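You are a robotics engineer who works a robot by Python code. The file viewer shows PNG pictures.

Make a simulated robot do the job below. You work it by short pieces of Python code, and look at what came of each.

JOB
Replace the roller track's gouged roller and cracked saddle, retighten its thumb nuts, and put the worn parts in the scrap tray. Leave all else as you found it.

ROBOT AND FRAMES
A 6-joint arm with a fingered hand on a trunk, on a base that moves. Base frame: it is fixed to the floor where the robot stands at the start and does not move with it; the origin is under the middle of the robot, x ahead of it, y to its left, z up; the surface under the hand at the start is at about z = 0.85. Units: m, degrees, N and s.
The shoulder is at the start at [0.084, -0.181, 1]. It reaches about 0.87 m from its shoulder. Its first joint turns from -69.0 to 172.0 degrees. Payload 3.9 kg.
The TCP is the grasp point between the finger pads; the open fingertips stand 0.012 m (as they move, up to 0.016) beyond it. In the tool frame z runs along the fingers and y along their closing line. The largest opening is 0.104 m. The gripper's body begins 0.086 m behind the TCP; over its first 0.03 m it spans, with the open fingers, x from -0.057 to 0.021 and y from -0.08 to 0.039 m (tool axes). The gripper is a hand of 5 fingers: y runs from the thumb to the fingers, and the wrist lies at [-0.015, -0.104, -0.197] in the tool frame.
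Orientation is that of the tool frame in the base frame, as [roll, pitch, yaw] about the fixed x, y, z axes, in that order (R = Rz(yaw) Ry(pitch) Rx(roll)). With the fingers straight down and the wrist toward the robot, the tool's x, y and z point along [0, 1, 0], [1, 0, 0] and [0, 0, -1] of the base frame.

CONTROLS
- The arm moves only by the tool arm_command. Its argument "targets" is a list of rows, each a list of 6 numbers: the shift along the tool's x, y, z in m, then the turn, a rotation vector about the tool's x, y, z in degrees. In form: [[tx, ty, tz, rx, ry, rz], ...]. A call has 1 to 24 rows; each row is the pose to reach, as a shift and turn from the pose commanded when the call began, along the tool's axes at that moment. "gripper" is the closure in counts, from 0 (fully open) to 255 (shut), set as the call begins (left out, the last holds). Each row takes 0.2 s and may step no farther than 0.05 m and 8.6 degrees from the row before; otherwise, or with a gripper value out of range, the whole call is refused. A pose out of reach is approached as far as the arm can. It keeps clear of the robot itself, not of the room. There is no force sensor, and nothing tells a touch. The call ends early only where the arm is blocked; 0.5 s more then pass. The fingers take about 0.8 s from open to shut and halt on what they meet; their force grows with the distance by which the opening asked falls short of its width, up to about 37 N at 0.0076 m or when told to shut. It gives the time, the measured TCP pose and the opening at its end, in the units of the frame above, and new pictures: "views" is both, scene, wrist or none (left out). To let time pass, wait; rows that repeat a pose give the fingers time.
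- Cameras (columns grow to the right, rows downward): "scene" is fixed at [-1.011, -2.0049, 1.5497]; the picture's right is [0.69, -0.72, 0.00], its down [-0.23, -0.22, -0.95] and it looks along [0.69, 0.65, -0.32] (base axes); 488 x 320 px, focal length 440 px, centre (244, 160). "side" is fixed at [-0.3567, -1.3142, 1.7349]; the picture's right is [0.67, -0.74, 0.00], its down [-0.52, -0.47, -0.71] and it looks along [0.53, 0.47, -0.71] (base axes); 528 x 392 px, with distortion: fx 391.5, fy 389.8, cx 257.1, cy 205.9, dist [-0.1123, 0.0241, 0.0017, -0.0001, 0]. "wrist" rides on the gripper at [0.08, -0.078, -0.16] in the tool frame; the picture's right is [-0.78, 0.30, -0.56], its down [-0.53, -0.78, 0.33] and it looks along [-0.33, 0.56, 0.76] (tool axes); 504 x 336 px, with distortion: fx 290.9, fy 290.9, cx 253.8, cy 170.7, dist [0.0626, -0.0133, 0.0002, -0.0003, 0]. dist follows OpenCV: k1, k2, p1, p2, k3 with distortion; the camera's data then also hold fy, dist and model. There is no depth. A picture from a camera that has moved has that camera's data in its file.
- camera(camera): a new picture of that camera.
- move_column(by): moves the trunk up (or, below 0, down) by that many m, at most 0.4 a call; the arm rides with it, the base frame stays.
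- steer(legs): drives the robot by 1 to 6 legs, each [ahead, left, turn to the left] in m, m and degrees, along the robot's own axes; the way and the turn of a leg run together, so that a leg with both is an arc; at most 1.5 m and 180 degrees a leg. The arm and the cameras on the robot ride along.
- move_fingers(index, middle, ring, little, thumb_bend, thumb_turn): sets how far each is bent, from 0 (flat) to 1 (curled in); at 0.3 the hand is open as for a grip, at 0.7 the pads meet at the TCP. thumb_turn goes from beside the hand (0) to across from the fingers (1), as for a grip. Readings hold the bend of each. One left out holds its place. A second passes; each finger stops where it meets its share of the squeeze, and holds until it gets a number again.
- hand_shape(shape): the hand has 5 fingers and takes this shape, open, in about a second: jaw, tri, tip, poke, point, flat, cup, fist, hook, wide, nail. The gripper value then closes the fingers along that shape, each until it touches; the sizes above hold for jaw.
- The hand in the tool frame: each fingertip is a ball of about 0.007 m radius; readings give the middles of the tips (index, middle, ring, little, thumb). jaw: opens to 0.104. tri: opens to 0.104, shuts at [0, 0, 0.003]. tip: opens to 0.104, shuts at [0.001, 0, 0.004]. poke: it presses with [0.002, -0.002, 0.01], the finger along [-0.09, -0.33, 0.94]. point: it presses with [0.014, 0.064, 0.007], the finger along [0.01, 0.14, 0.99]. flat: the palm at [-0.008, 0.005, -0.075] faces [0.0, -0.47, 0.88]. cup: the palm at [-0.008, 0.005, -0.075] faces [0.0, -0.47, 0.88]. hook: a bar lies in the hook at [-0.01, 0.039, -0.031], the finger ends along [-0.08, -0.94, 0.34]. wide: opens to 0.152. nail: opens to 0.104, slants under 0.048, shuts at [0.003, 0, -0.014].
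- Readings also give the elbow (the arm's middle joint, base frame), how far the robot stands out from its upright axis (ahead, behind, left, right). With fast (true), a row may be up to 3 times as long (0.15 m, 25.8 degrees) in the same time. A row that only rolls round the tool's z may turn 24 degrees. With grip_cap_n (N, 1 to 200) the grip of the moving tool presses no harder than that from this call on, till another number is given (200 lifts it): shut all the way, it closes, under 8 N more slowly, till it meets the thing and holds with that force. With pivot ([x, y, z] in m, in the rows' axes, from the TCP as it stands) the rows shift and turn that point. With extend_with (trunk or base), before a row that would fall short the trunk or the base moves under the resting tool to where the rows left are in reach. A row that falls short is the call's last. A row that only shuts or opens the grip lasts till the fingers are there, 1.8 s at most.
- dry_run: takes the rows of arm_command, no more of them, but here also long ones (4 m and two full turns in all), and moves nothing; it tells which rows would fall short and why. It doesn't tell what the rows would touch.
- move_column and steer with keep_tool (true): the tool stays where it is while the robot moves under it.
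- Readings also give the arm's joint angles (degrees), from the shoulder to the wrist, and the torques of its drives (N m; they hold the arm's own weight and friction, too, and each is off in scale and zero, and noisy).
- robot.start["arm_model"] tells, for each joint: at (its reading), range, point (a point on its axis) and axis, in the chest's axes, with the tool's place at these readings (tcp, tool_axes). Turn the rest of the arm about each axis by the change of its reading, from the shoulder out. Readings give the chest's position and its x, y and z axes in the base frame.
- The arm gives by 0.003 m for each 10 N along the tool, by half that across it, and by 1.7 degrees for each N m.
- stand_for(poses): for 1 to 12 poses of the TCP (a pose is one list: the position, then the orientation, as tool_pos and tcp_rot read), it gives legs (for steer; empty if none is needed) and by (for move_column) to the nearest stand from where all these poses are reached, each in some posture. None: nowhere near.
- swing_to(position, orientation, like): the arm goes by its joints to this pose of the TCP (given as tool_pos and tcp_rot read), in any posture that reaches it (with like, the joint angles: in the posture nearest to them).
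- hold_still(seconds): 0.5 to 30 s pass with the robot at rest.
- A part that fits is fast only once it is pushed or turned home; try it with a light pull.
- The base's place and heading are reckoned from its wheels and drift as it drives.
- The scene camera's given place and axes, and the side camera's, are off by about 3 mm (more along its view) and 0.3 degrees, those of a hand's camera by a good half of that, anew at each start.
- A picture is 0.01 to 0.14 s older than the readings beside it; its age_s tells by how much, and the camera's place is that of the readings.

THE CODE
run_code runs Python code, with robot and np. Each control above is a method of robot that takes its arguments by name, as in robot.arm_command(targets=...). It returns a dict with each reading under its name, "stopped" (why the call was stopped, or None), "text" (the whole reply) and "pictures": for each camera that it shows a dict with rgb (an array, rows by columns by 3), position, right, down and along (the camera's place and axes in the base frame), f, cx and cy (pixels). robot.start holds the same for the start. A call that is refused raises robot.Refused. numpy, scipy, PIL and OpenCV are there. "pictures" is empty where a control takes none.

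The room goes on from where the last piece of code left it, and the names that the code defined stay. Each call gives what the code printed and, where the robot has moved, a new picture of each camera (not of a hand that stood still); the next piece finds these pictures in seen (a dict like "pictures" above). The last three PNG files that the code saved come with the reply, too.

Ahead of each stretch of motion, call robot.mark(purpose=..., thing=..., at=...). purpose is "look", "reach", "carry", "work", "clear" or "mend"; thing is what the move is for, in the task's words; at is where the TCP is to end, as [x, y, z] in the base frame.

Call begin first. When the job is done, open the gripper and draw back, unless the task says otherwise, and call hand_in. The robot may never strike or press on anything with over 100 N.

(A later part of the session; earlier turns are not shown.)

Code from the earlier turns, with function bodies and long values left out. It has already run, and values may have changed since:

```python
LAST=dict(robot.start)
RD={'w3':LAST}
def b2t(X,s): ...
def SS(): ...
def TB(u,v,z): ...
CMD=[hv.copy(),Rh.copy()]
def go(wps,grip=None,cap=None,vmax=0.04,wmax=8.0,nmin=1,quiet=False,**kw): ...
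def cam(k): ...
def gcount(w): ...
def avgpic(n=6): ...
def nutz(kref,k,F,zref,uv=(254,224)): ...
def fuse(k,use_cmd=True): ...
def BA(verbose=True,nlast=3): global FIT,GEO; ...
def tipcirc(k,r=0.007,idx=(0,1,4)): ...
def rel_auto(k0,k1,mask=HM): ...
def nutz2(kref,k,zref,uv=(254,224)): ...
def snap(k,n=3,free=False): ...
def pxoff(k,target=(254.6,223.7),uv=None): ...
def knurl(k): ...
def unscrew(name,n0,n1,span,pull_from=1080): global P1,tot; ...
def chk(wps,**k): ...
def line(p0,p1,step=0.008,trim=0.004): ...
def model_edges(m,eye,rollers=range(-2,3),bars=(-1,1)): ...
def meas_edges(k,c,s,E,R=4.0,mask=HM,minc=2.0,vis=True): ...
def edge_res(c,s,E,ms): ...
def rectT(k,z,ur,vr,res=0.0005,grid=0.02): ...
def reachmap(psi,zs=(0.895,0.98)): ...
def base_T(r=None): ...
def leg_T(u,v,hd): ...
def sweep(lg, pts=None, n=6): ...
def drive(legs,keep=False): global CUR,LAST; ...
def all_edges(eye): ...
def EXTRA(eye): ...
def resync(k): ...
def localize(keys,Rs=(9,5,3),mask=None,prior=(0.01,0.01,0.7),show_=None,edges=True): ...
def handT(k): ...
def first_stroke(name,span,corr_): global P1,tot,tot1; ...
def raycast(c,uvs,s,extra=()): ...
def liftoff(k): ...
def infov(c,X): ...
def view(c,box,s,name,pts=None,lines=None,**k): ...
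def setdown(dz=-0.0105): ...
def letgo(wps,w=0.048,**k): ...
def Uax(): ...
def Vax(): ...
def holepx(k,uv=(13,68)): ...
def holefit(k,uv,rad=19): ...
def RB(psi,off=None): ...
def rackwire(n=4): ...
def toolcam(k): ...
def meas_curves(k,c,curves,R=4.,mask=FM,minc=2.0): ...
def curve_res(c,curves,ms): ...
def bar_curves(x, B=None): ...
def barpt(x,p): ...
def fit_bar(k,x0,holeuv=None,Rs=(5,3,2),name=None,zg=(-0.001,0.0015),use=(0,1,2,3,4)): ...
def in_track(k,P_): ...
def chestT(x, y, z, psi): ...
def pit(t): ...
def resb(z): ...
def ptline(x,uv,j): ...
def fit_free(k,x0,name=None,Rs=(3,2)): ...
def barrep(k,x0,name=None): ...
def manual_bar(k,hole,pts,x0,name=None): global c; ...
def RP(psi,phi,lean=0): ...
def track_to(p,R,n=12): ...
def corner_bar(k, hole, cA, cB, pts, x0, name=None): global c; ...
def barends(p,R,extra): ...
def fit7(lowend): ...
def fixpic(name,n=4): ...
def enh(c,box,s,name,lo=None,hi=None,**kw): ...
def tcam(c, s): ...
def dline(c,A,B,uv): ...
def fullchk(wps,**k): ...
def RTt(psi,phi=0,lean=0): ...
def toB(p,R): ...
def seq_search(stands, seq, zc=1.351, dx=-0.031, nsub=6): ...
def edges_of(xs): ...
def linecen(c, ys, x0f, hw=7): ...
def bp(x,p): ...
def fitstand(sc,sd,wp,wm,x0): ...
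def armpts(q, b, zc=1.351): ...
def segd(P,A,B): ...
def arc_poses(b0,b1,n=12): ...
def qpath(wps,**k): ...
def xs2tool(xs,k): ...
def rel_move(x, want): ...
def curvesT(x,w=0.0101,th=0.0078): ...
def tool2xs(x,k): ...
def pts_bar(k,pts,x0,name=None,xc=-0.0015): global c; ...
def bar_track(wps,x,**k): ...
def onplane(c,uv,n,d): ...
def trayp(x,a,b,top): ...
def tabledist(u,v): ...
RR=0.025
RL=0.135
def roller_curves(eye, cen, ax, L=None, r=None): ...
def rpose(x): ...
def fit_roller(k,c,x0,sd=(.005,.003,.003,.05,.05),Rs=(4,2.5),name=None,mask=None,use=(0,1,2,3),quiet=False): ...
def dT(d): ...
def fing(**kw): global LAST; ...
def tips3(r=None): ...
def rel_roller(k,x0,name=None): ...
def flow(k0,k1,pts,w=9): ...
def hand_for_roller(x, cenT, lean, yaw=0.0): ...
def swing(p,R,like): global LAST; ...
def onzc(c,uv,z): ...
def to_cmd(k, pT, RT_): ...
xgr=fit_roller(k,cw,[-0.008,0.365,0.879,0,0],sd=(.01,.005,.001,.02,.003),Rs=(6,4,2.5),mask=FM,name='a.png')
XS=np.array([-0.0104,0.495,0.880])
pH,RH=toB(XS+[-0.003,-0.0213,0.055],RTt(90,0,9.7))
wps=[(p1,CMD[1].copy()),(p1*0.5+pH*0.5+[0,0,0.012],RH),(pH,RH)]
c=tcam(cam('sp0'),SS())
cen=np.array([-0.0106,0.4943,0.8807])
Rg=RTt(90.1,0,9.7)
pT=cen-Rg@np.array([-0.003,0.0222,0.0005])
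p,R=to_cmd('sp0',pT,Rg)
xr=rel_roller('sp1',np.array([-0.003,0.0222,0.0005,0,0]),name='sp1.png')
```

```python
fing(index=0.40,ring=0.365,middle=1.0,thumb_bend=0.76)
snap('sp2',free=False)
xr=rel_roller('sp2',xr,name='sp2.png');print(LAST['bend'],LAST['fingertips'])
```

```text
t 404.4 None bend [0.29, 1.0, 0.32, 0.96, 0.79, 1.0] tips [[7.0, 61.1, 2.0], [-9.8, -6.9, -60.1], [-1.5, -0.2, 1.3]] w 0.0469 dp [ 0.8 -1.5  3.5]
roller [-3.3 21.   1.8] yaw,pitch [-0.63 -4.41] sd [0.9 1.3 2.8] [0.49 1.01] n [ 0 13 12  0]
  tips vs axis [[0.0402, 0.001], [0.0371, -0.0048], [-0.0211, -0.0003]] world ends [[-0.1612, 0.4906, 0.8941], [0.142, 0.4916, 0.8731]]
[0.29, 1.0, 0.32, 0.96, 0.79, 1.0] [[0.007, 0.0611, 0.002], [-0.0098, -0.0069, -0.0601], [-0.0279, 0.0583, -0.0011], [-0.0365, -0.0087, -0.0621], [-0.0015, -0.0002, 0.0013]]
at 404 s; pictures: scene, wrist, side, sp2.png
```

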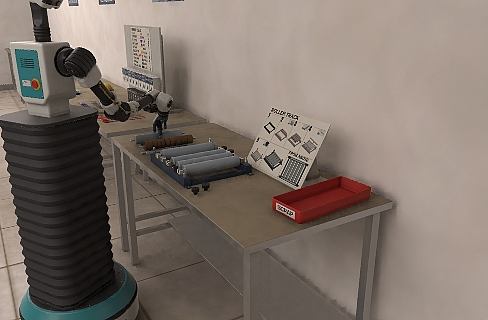

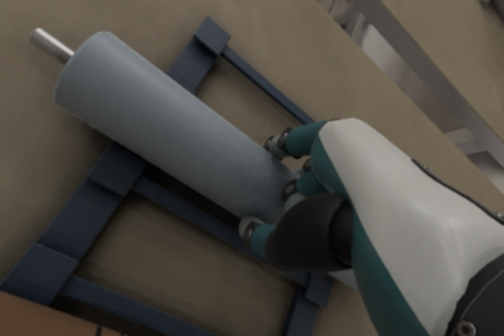

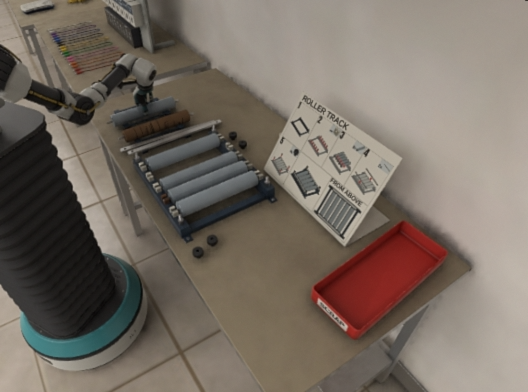

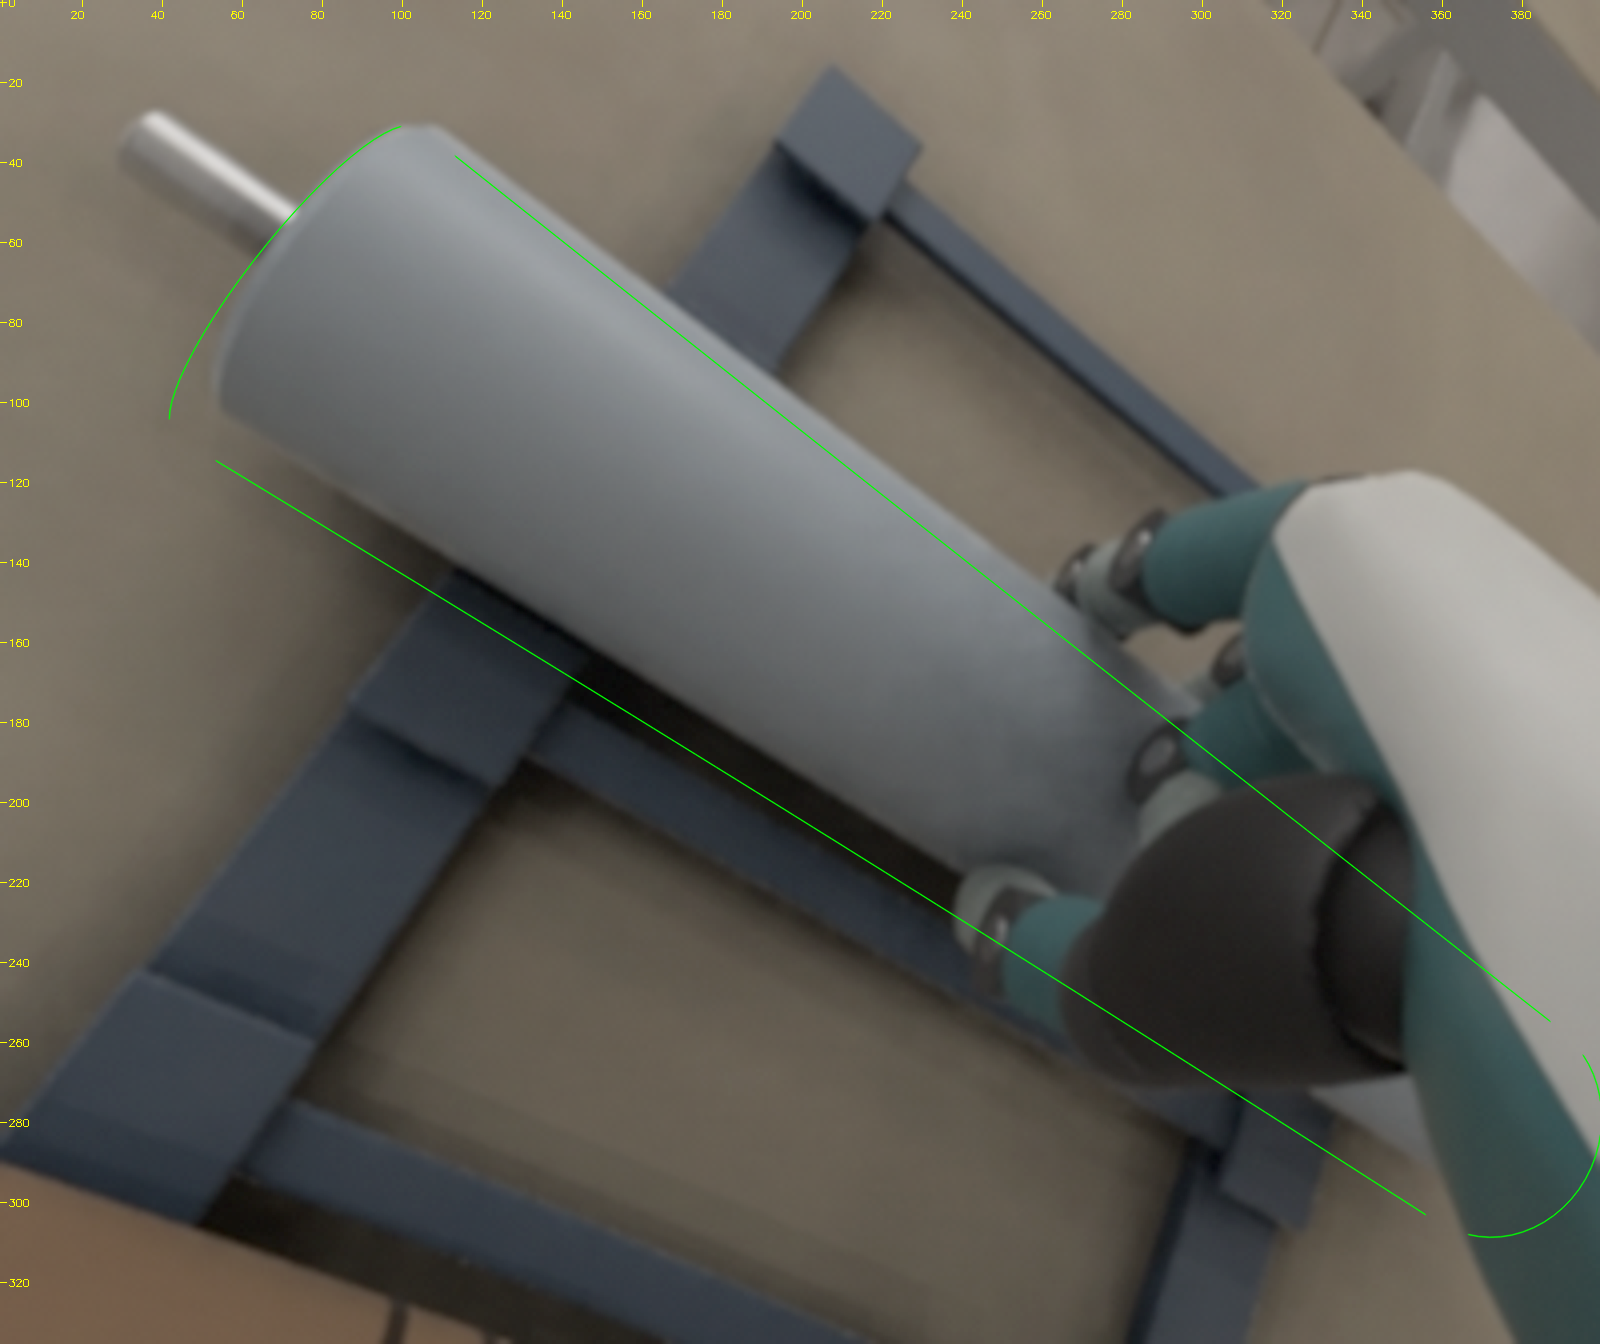

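```python
xr=rel_roller('sp2',np.array([-0.003,0.0305,0.002,0,0]),name='sp2.png');print(handT('sp2'),b2t(CMD[0],SS()),RD['sp1']['joint torques'],RD['sp0']['joint torques'],LAST['joint torques'])
for k in ['gr6','gr7','gr8','gr9','gr10','gr11','gr12','gr13']: print(k,RD[k]['clock'],RD[k]['bend'],np.round(tips3(RD[k])*1e3,1).tolist(),RD[k]['grip_width'])
```

```text
roller [-2.5 27.7  0.4] yaw,pitch [ 0.41 -0.46] sd [0.2 0.5 0.9] [0.34 0.59] n [28 39 20  0]
  tips vs axis [[0.0333, 0.0017], [0.0308, -0.0017], [-0.0279, 0.0009]] world ends [[-0.1624, 0.4984, 0.8835], [0.1416, 0.4975, 0.8841]]
(array([-0.0128,  0.4707,  0.8888]), array([[-1.    , -0.0038,  0.0092],
       [-0.0053,  0.9862, -0.1652],
       [-0.0085, -0.1653, -0.9862]])) [-0.0146  0.472   0.8855] [15.72, -1.83, -0.15, 5.11, -0.21, 0.19, -0.01] [17.43, -1.22, -0.05, 6.8, -0.17, 0.38, -0.01] [15.22, -2.95, -0.04, 5.36, 0.39, 0.53, 0.08]
gr6 378.8 [0.33, 0.35, 0.95, 0.96, 0.67, 1.0] [[6.8, 55.8, 3.8], [-24.7, -6.9, -55.2], [0.4, -11.8, 3.1]] 0.0532
gr7 385.9 [0.33, 0.97, 0.34, 0.96, 0.67, 1.0] [[6.8, 55.8, 3.8], [-27.2, 54.9, 0.4], [1.1, -12.5, 2.8]] 0.0538
gr8 388.3 [0.33, 0.97, 0.34, 0.96, 0.66, 1.0] [[6.8, 55.8, 3.8], [-27.3, 53.9, 0.3], [1.2, -10.0, 1.3]] 0.0505
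gr9 389.8 [0.34, 0.97, 0.35, 0.96, 0.73, 1.0] [[6.3, 54.3, 2.3], [-28.4, 52.9, 0.4], [1.5, -5.6, 1.8]] 0.0454
gr10 391.1 [0.34, 0.97, 0.36, 0.96, 0.76, 1.0] [[6.5, 55.2, 3.2], [-28.2, 52.5, 0.7], [1.2, -5.3, 3.6]] 0.0444
gr11 393.0 [0.35, 0.97, 0.36, 0.96, 0.76, 1.0] [[6.2, 54.1, 2.2], [-28.2, 52.5, 0.7], [1.2, -5.3, 3.6]] 0.0439
gr12 397.2 [0.35, 0.97, 0.37, 0.96, 0.76, 1.0] [[6.2, 54.1, 2.2], [-29.1, 51.4, 0.1], [1.2, -3.9, 1.9]] 0.0437
gr13 399.7 [0.31, 0.97, 0.28, 0.96, 0.65, 1.0] [[5.5, 58.1, 2.9], [-28.1, 63.6, -0.4], [-2.9, -15.8, 2.5]] 0.0595
at 404 s; pictures: sp2.png
```

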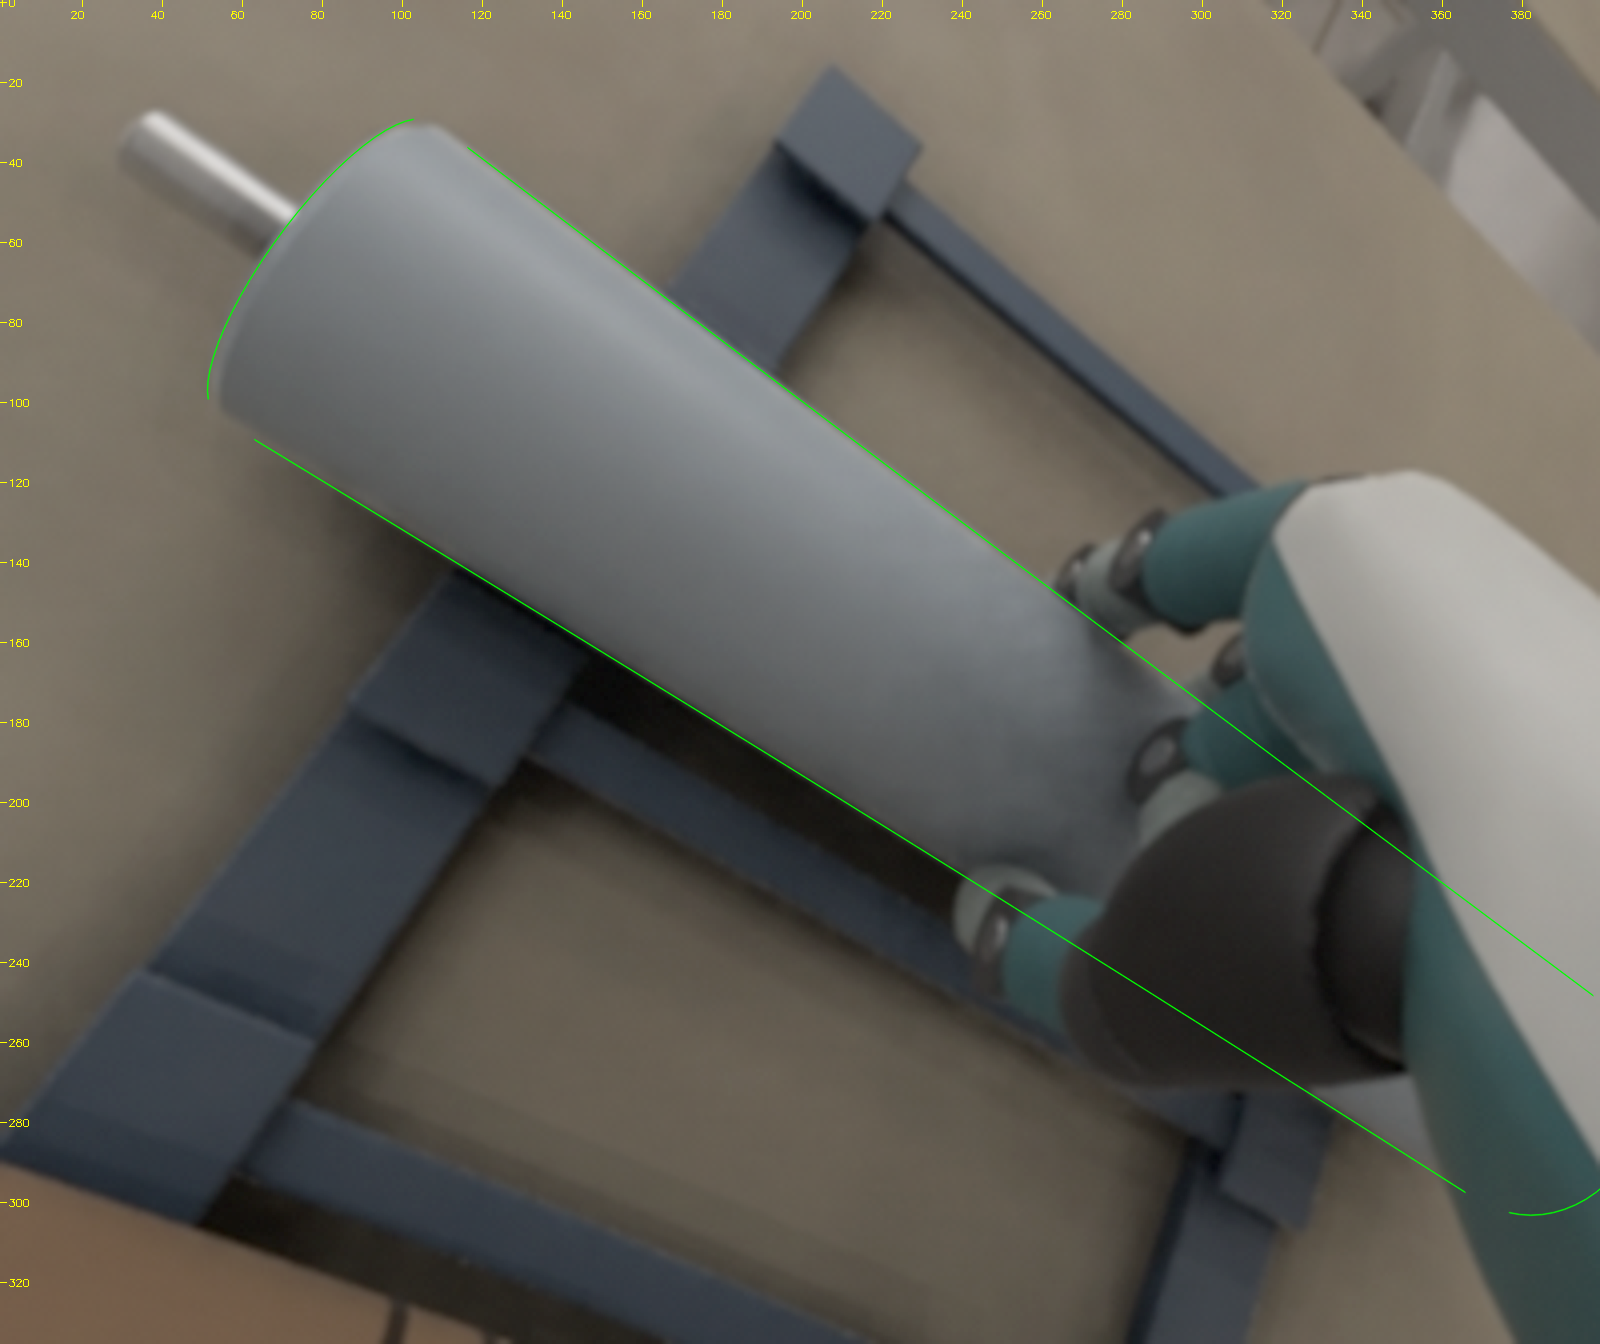

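```python
xr0=xr.copy();xr0[2]=0.002;xr0[3]=0.004;xr0[4]=0.0
LEAN=11.5
pa,Ra=toB(*hand_for_roller(xr0,[-0.008,0.485,0.955],LEAN))
pb,Rb=toB(*hand_for_roller(xr0,[-0.004,0.42,0.972],LEAN))
pc,Rc=toB(*hand_for_roller(xr0,[0.0,0.11,0.972],LEAN))
pd,Rd=toB(*hand_for_roller(xr0,[0.0,0.066,0.958],LEAN))
pe,Re=toB(*hand_for_roller(xr0,[0.0,0.064,0.932],LEAN))
p0=CMD[0].copy();R0=CMD[1].copy()
wps=[(p0+[0,0,0.025],R0),(pa,Ra),(pb,Rb),(pc,Rc),(pd,Rd),(pe,Re)]
print(chk(wps,vmax=0.036));Q=np.array(qpath(wps,vmax=0.036));print(len(Q),Q.min(0).round(),Q.max(0).round())
```

```text
{'margin': 8.8, 'elbow': -0.044, 'err': 0.0, 'q': [-3.0, 64.0, 90.0, 86.0, -75.0, -63.0]}
16 [  -4.   -6.    0.   65.   17. -106.  -63.] [ 38.  67.   0. 101.  89. -74. -47.]
at 404 s; pictures: none, as the robot has not moved
```

```python
robot.mark(purpose='carry',thing='spare roller',at=[float(a) for a in pe-[0,0,0.032]])
go(wps,vmax=0.036)
snap('sp3',n=2,free=True)
xr=rel_roller('sp3',xr0,name='sp3.png');print(LAST['bend'],LAST['fingertips'])
```

```text
t 408.1 stop None dp mm [1.6 0.8 2.6] dr [0.1 0.  0.1] w 0.0381 at [-0.001   0.0384  0.9421]
roller [-2.3 27.8  1.9] yaw,pitch [-0.28  0.05] sd [0.8 1.4 2.6] [0.74 1.28] n [1 5 7 0]
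  tips vs axis [[0.0267, 0.0028], [0.0146, -0.0019], [-0.0246, -0.0032]] world ends [[-0.1516, 0.0626, 0.9346], [0.1523, 0.0658, 0.9343]]
[0.33, 1.0, 0.42, 0.96, 0.77, 1.0] [[0.0077, 0.0545, 0.0047], [-0.0089, -0.0069, -0.0582], [-0.0272, 0.0426, 0.0], [-0.0365, -0.0087, -0.0621], [-0.0015, 0.0032, -0.0013]]
at 408 s; pictures: scene, wrist, side, sp3.png
```

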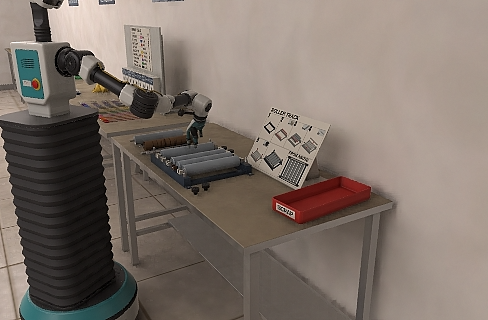

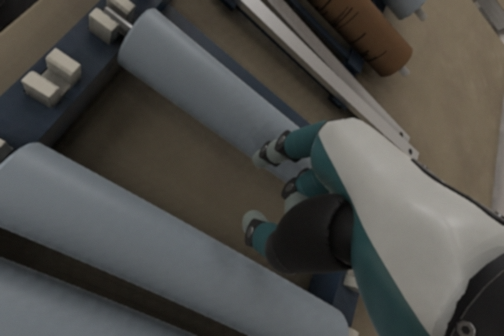

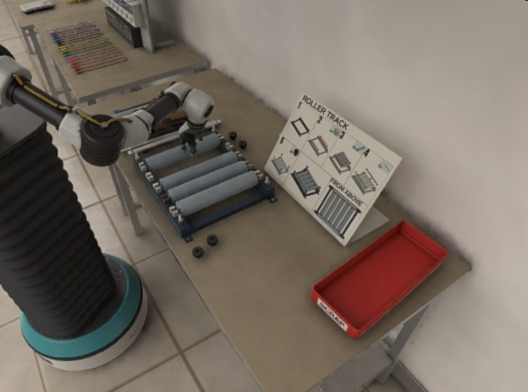

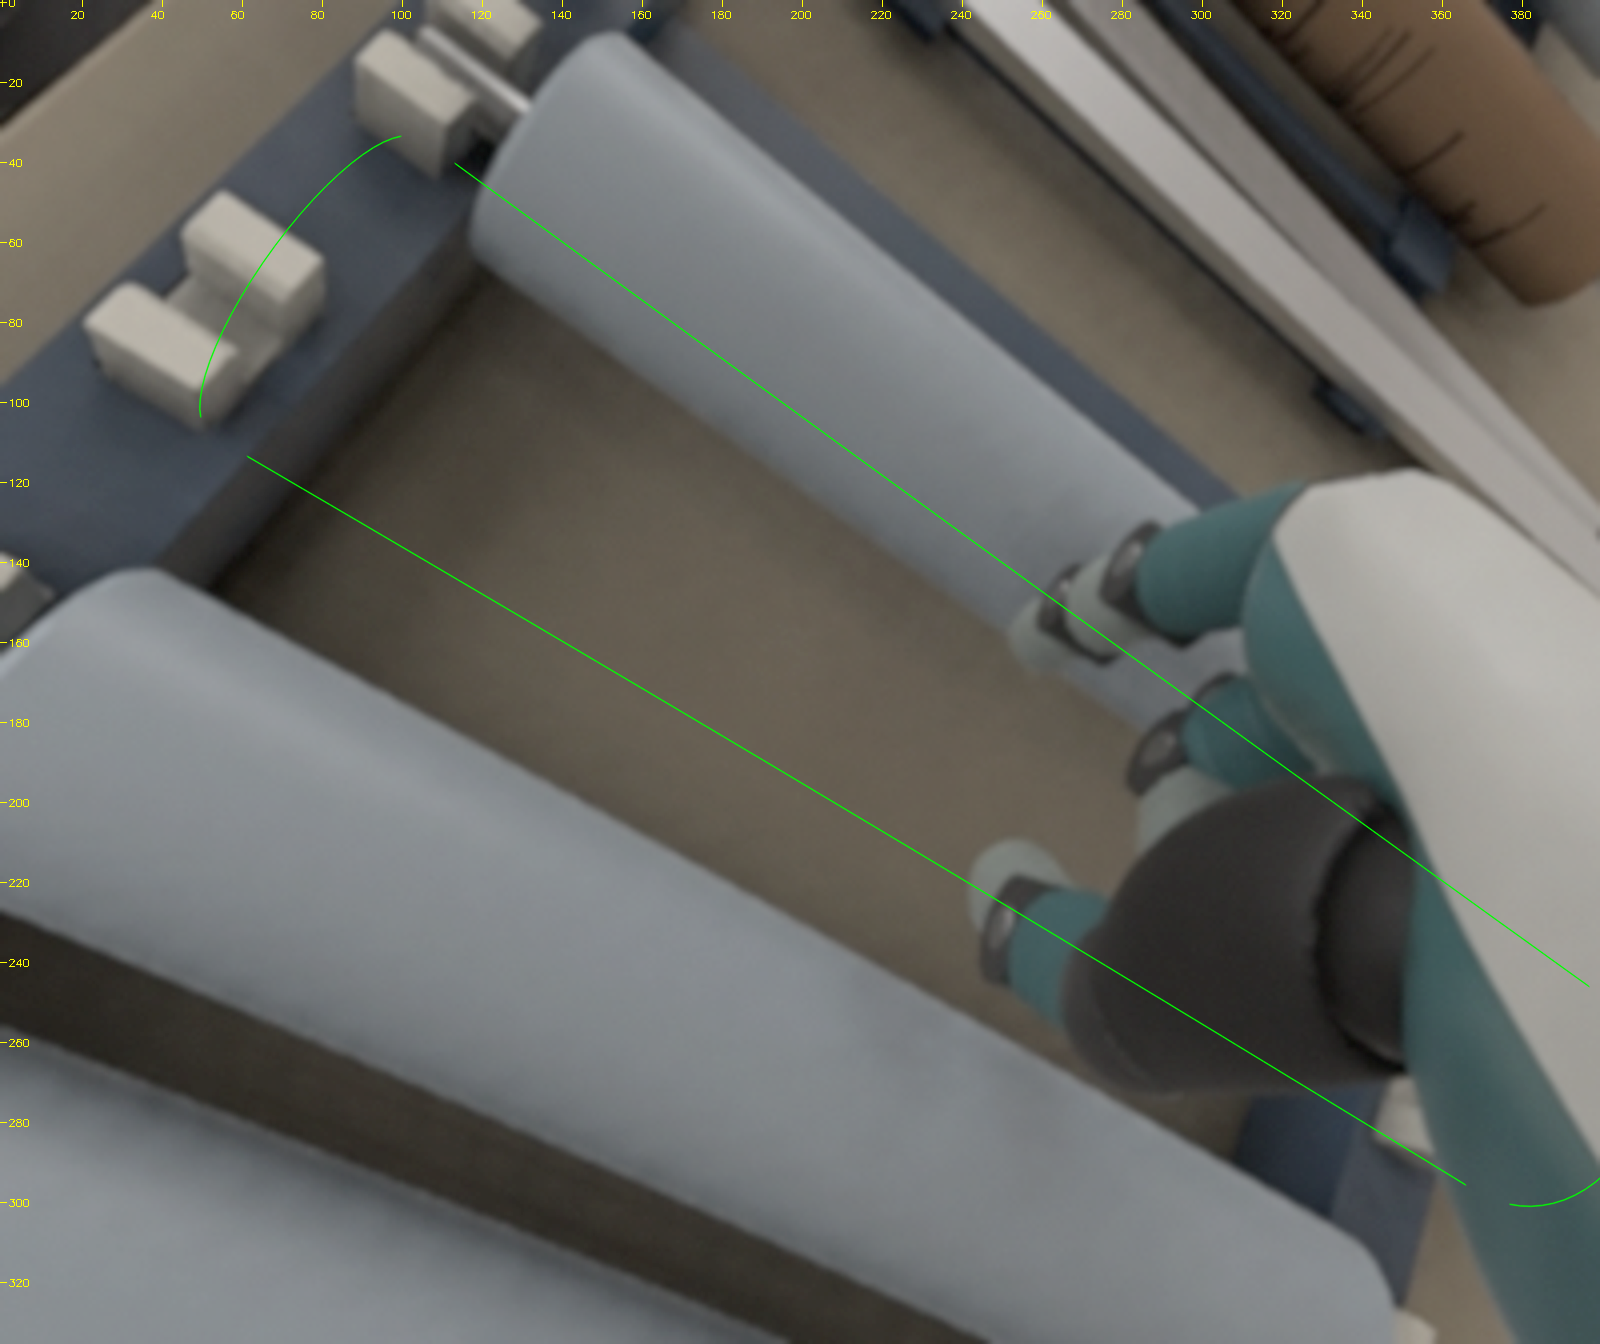

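```python
sd_=fixpic('side');sc_=fixpic('scene')
enh(sd_,(90,60,270,220),6,'a_side.png');enh(sc_,(120,100,260,190),8,'a_scene.png');view(cam('sp3'),(252,0,504,168),4,'a_wrist.png')
```

```text
at 408 s; pictures: a_side.png, a_scene.png, a_wrist.png
```

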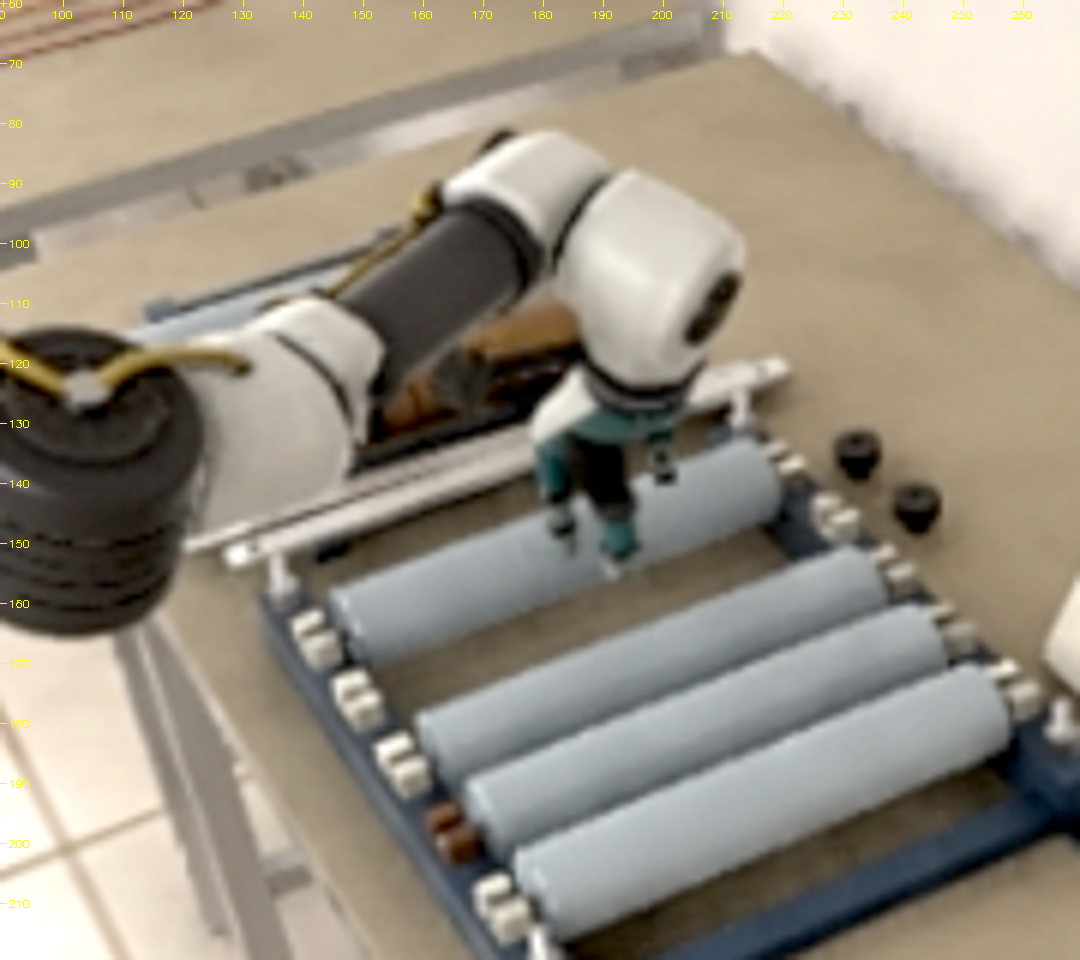

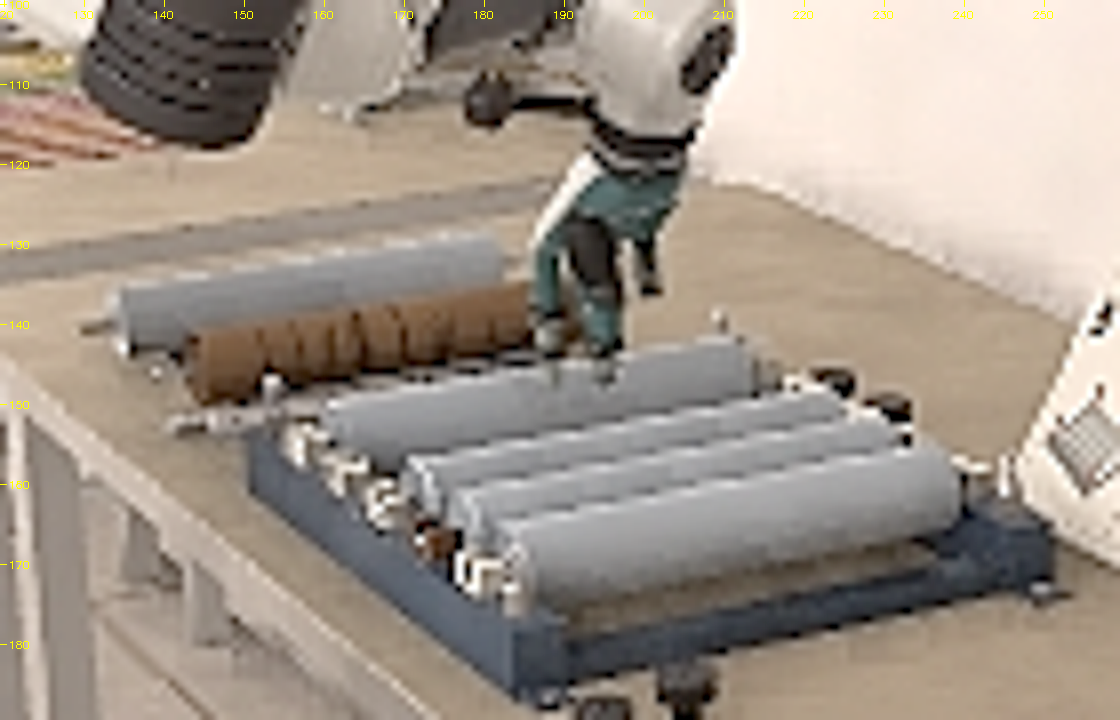

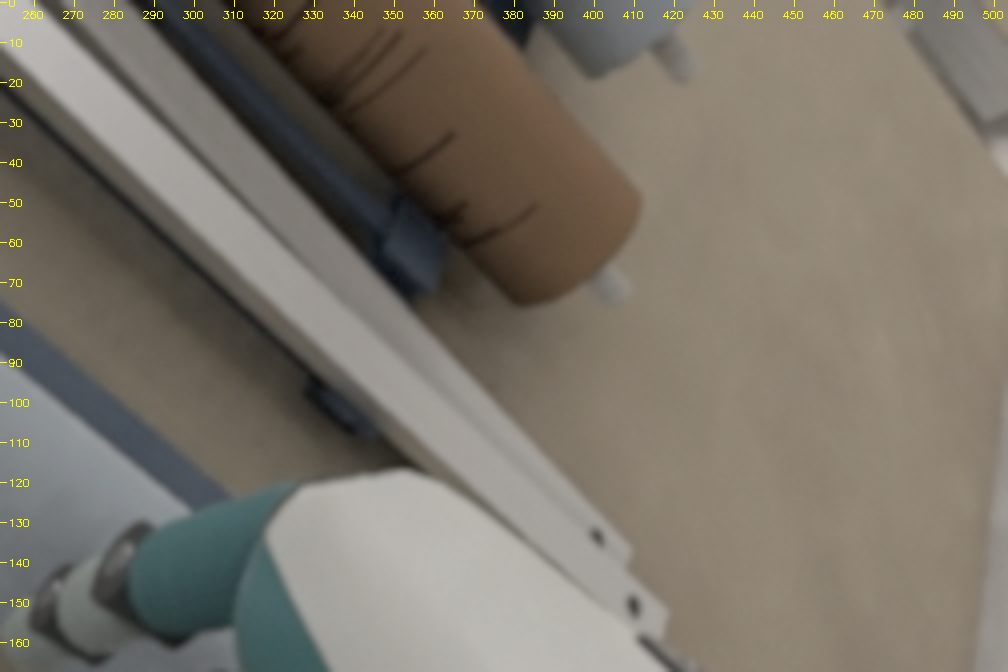

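```python
pH,RH=toB(np.array([-0.0115,0.497,0.928]),RTt(90,0,0))
robot.mark(purpose='mend',thing='spare roller',at=[float(a) for a in pH-[0,0,0.046]])
Rm=toB(np.zeros(3),RTt(90,0,5))[1]
wps=[(TB(-0.002,0.07,0.972),Rm),(TB(-0.009,0.43,0.965),RH),(pH,RH)]
print(chk(wps))
go(wps,grip=gcount(0.068),cap=14,vmax=0.045)
snap('sp4',free=True)
c=tcam(cam('sp4'),SS())
xs=fit_roller('sp4',c,np.r_[-0.0106,0.497,0.881,0,0],sd=(.005,.004,.0002,.05,.001),Rs=(7,4,2.5),name='sp0.png');print(handT('sp4'),LAST['shape'],LAST['fingertips'])
```

```text
{'margin': 17.8, 'elbow': -0.049, 'err': 0.0, 'q': [37.0, -5.0, 69.0, 26.0, -84.0, -55.0]}
t 411.1 stop None dp mm [ 0.  -1.1 -1.3] dr [-0.2  0.1  0.2] w 0.067 at [-0.0112  0.496   0.9267]
roller [-14.  496.6 881. ] yaw,pitch [-0.54  0.  ] sd [0.1 0.2 0.2] [0.18 0.06] n [ 9 31  1 19]
(array([-0.011 ,  0.496 ,  0.9274]), array([[-1.    , -0.0018, -0.0002],
       [-0.0018,  1.    , -0.0025],
       [ 0.0002, -0.0025, -1.    ]])) tri [[0.0084, 0.0412, 0.0049], [-0.0088, 0.0421, 0.0042], [-0.0247, -0.0077, -0.0543], [-0.0365, -0.0087, -0.0621], [-0.0002, -0.0419, 0.0032]]
at 411 s; pictures: scene, wrist, side, sp0.png
```

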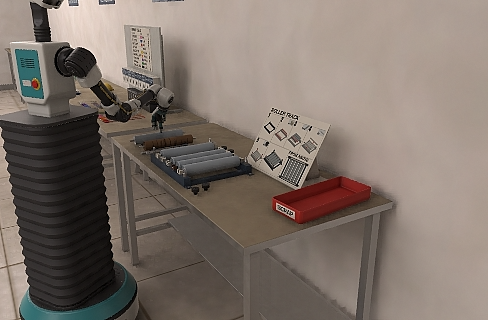

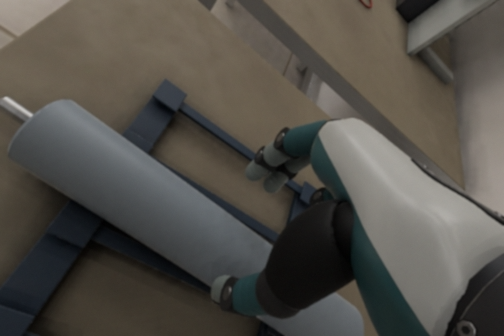

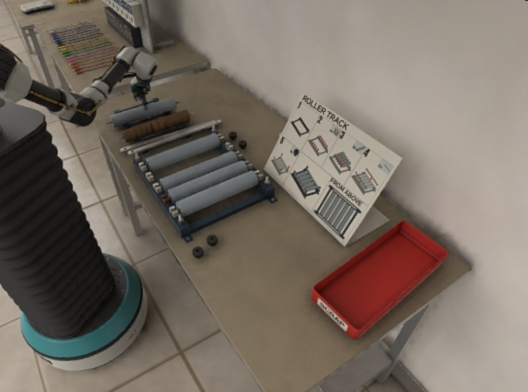

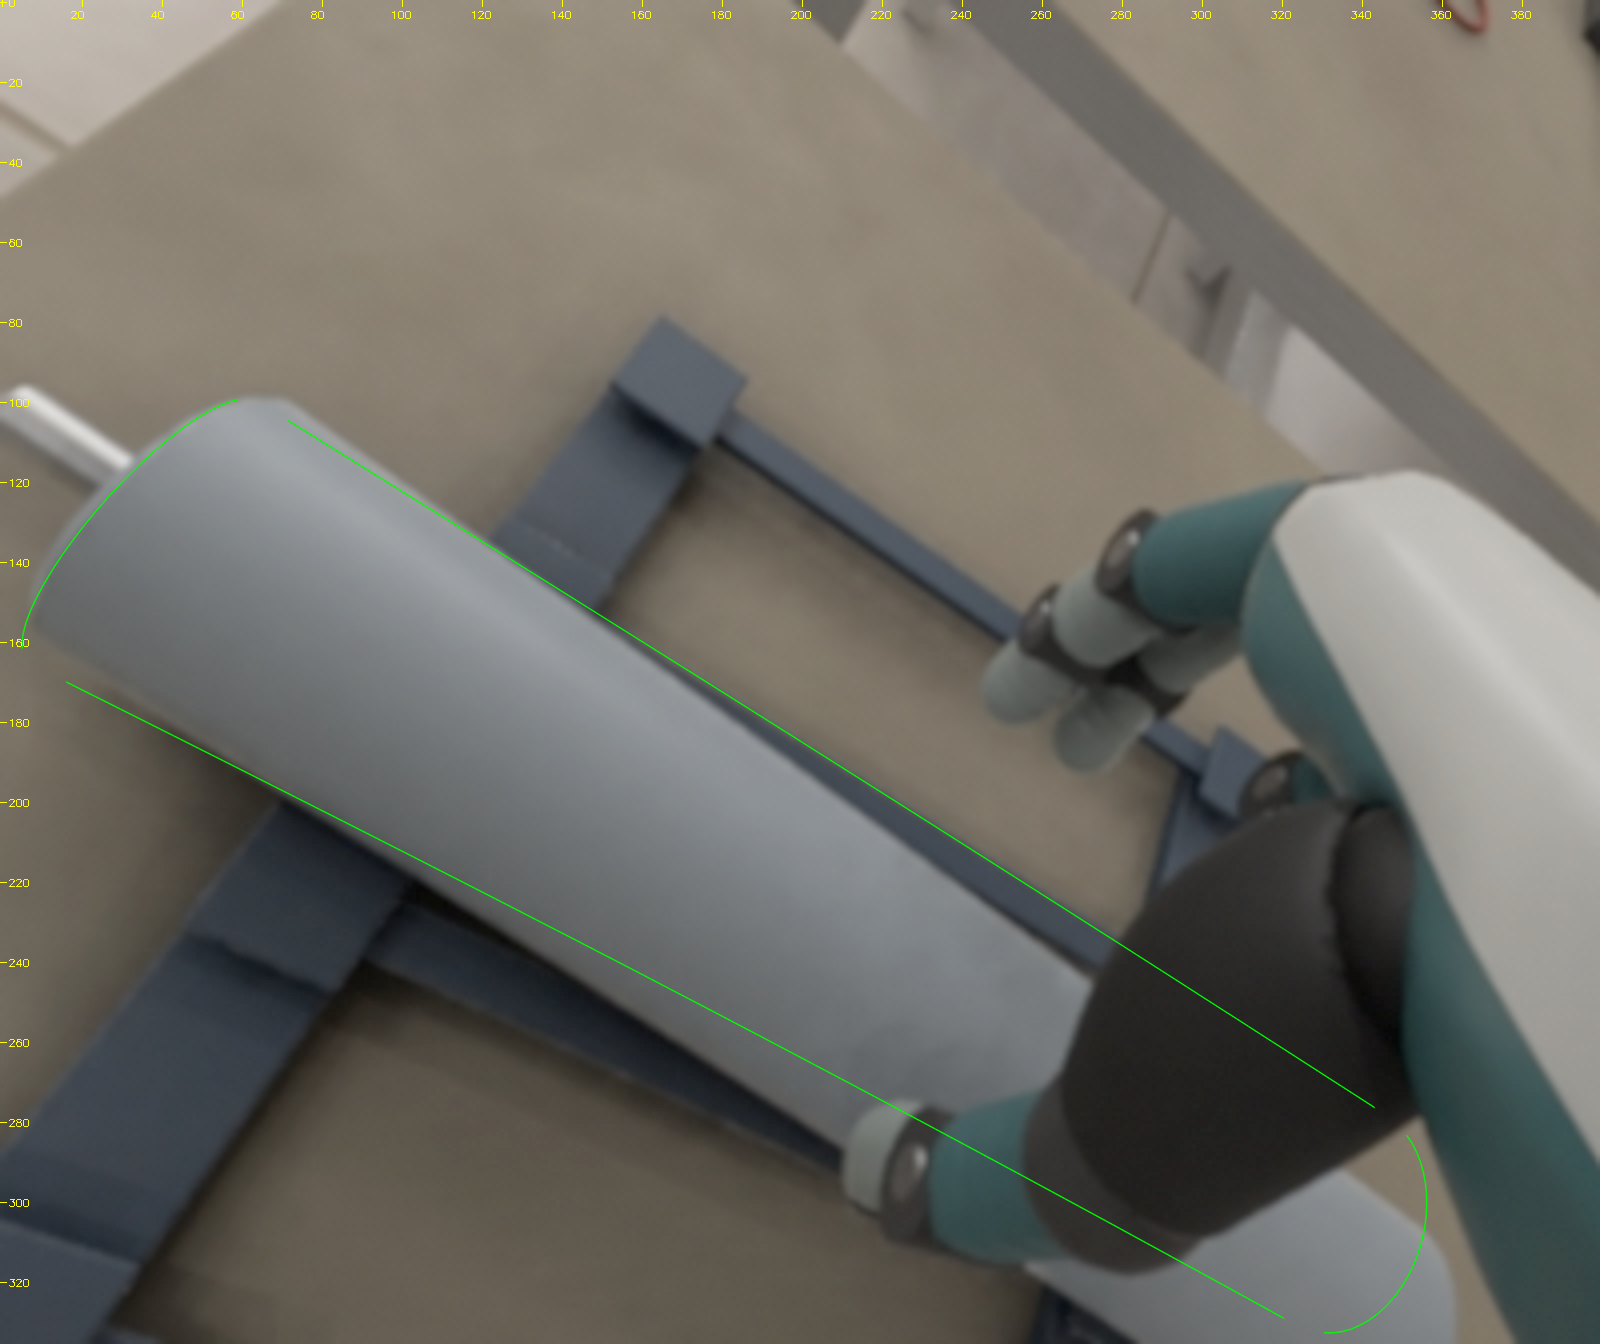

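```python
xs=fit_roller('sp4',c,np.r_[-0.012,0.488,0.881,-0.1,0],sd=(.005,.006,.0003,.08,.002),Rs=(9,5,3,2.5),name='sp0.png')
```

```text
roller [-14.9 487.2 881.2] yaw,pitch [-5.94 -0.03] sd [0.2 0.1 0.3] [0.08 0.11] n [49 21  0 22]
at 411 s; pictures: sp0.png
```

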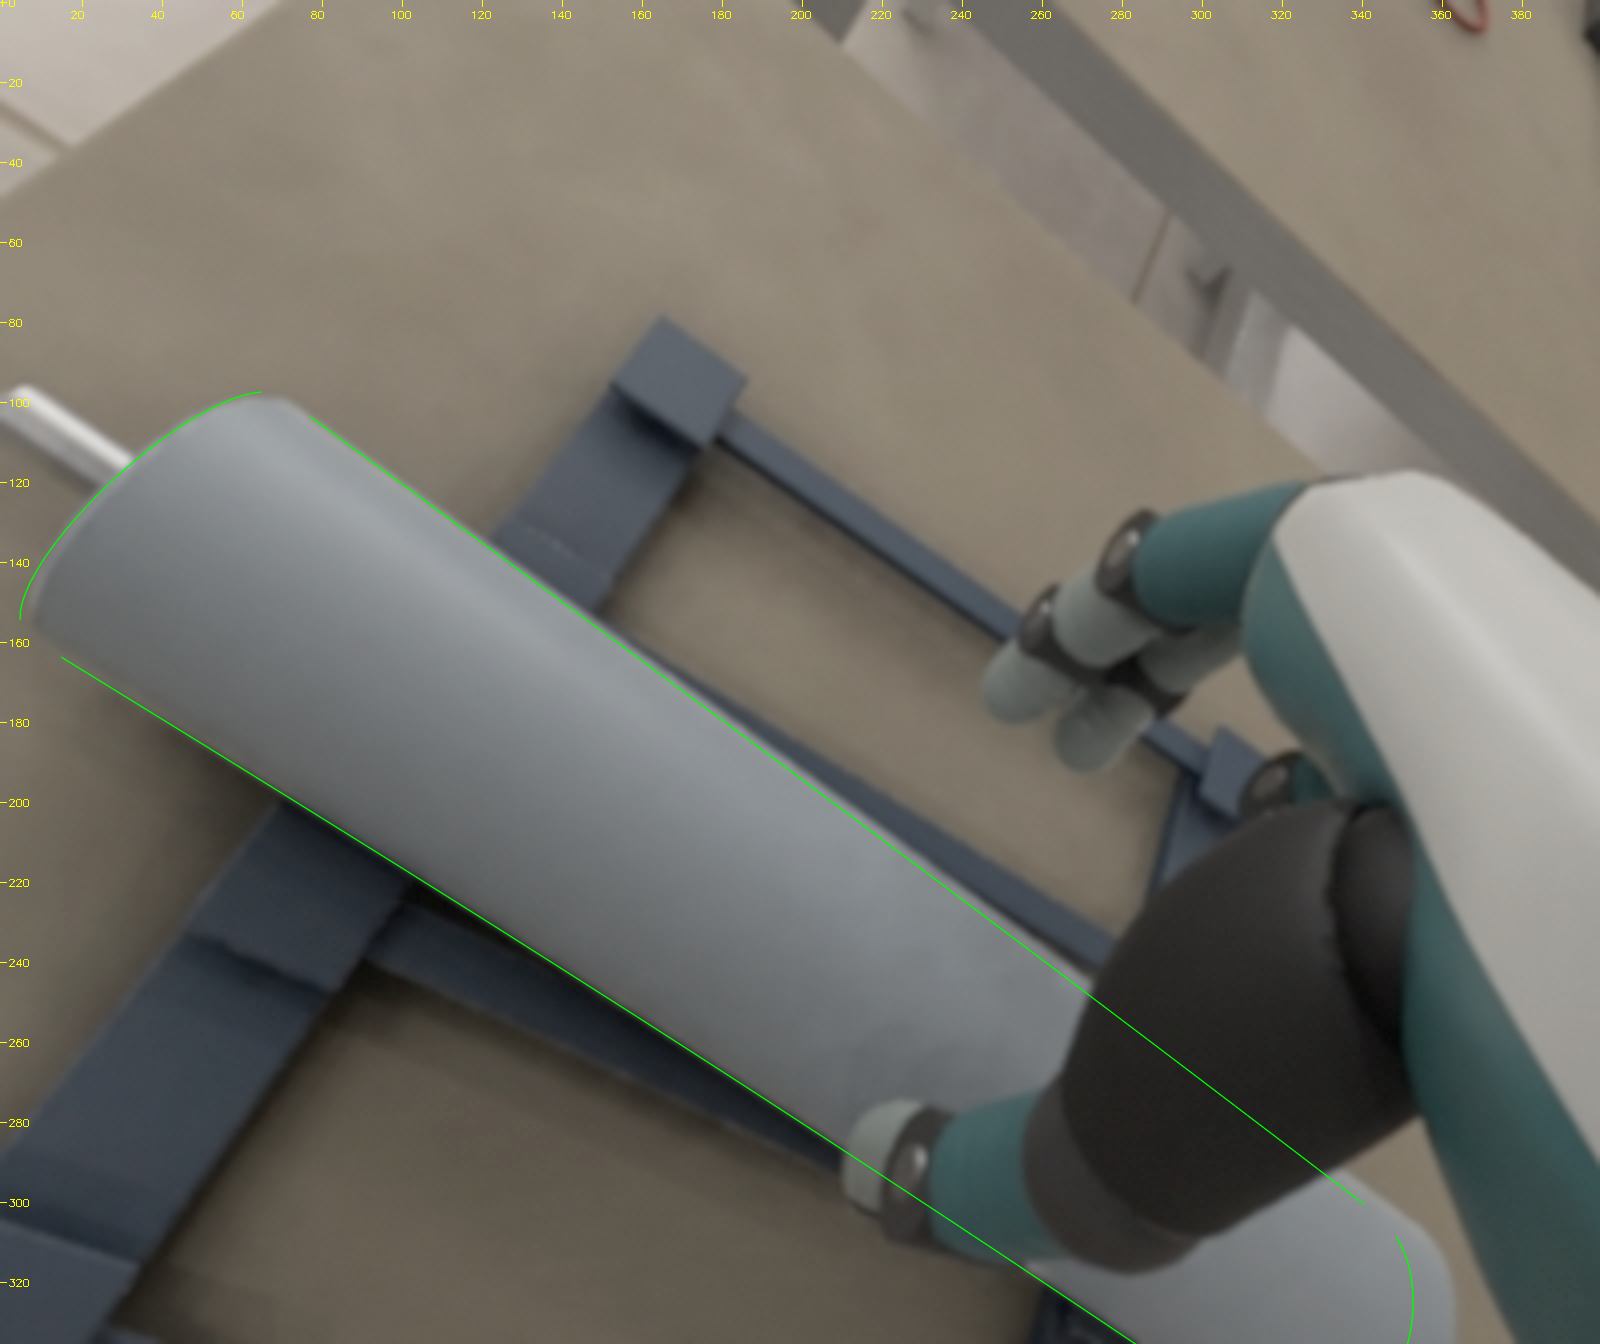

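```python
import cv2
TM=np.full((336,504),255,np.uint8)
cv2.fillPoly(TM,[np.array([(240,165),(274,124),(325,116),(355,112),(504,200),(504,336),(372,336),(350,286),(302,315),(283,324),(252,320),(206,308),(205,270),(253,264),(268,238),(286,213),(260,197),(240,184)])],0)
xs=fit_roller('sp4',c,np.r_[-0.012,0.485,0.884,-0.1,0.04],sd=(.006,.006,.004,.08,.05),Rs=(9,5,3,2.5),name='sp0.png',mask=TM)
sd_=fixpic('side');sc_=fixpic('scene');cs=tcam(sc_,FIT['S'][0]);cd=tcam(sd_,FIT['S'][0])
enh(cd,(100,80,200,150),10,'a_side.png',lines=roller_curves(cd['position'],*rpose(xs)));enh(cs,(120,110,200,160),12,'a_scene.png',lines=roller_curves(cs['position'],*rpose(xs)))
```

```text
roller [-13.8 485.6 887.7] yaw,pitch [-6.27  2.05] sd [0.2 0.2 0.4] [0.15 0.28] n [39 49  7 20]
at 411 s; pictures: sp0.png, a_side.png, a_scene.png
```

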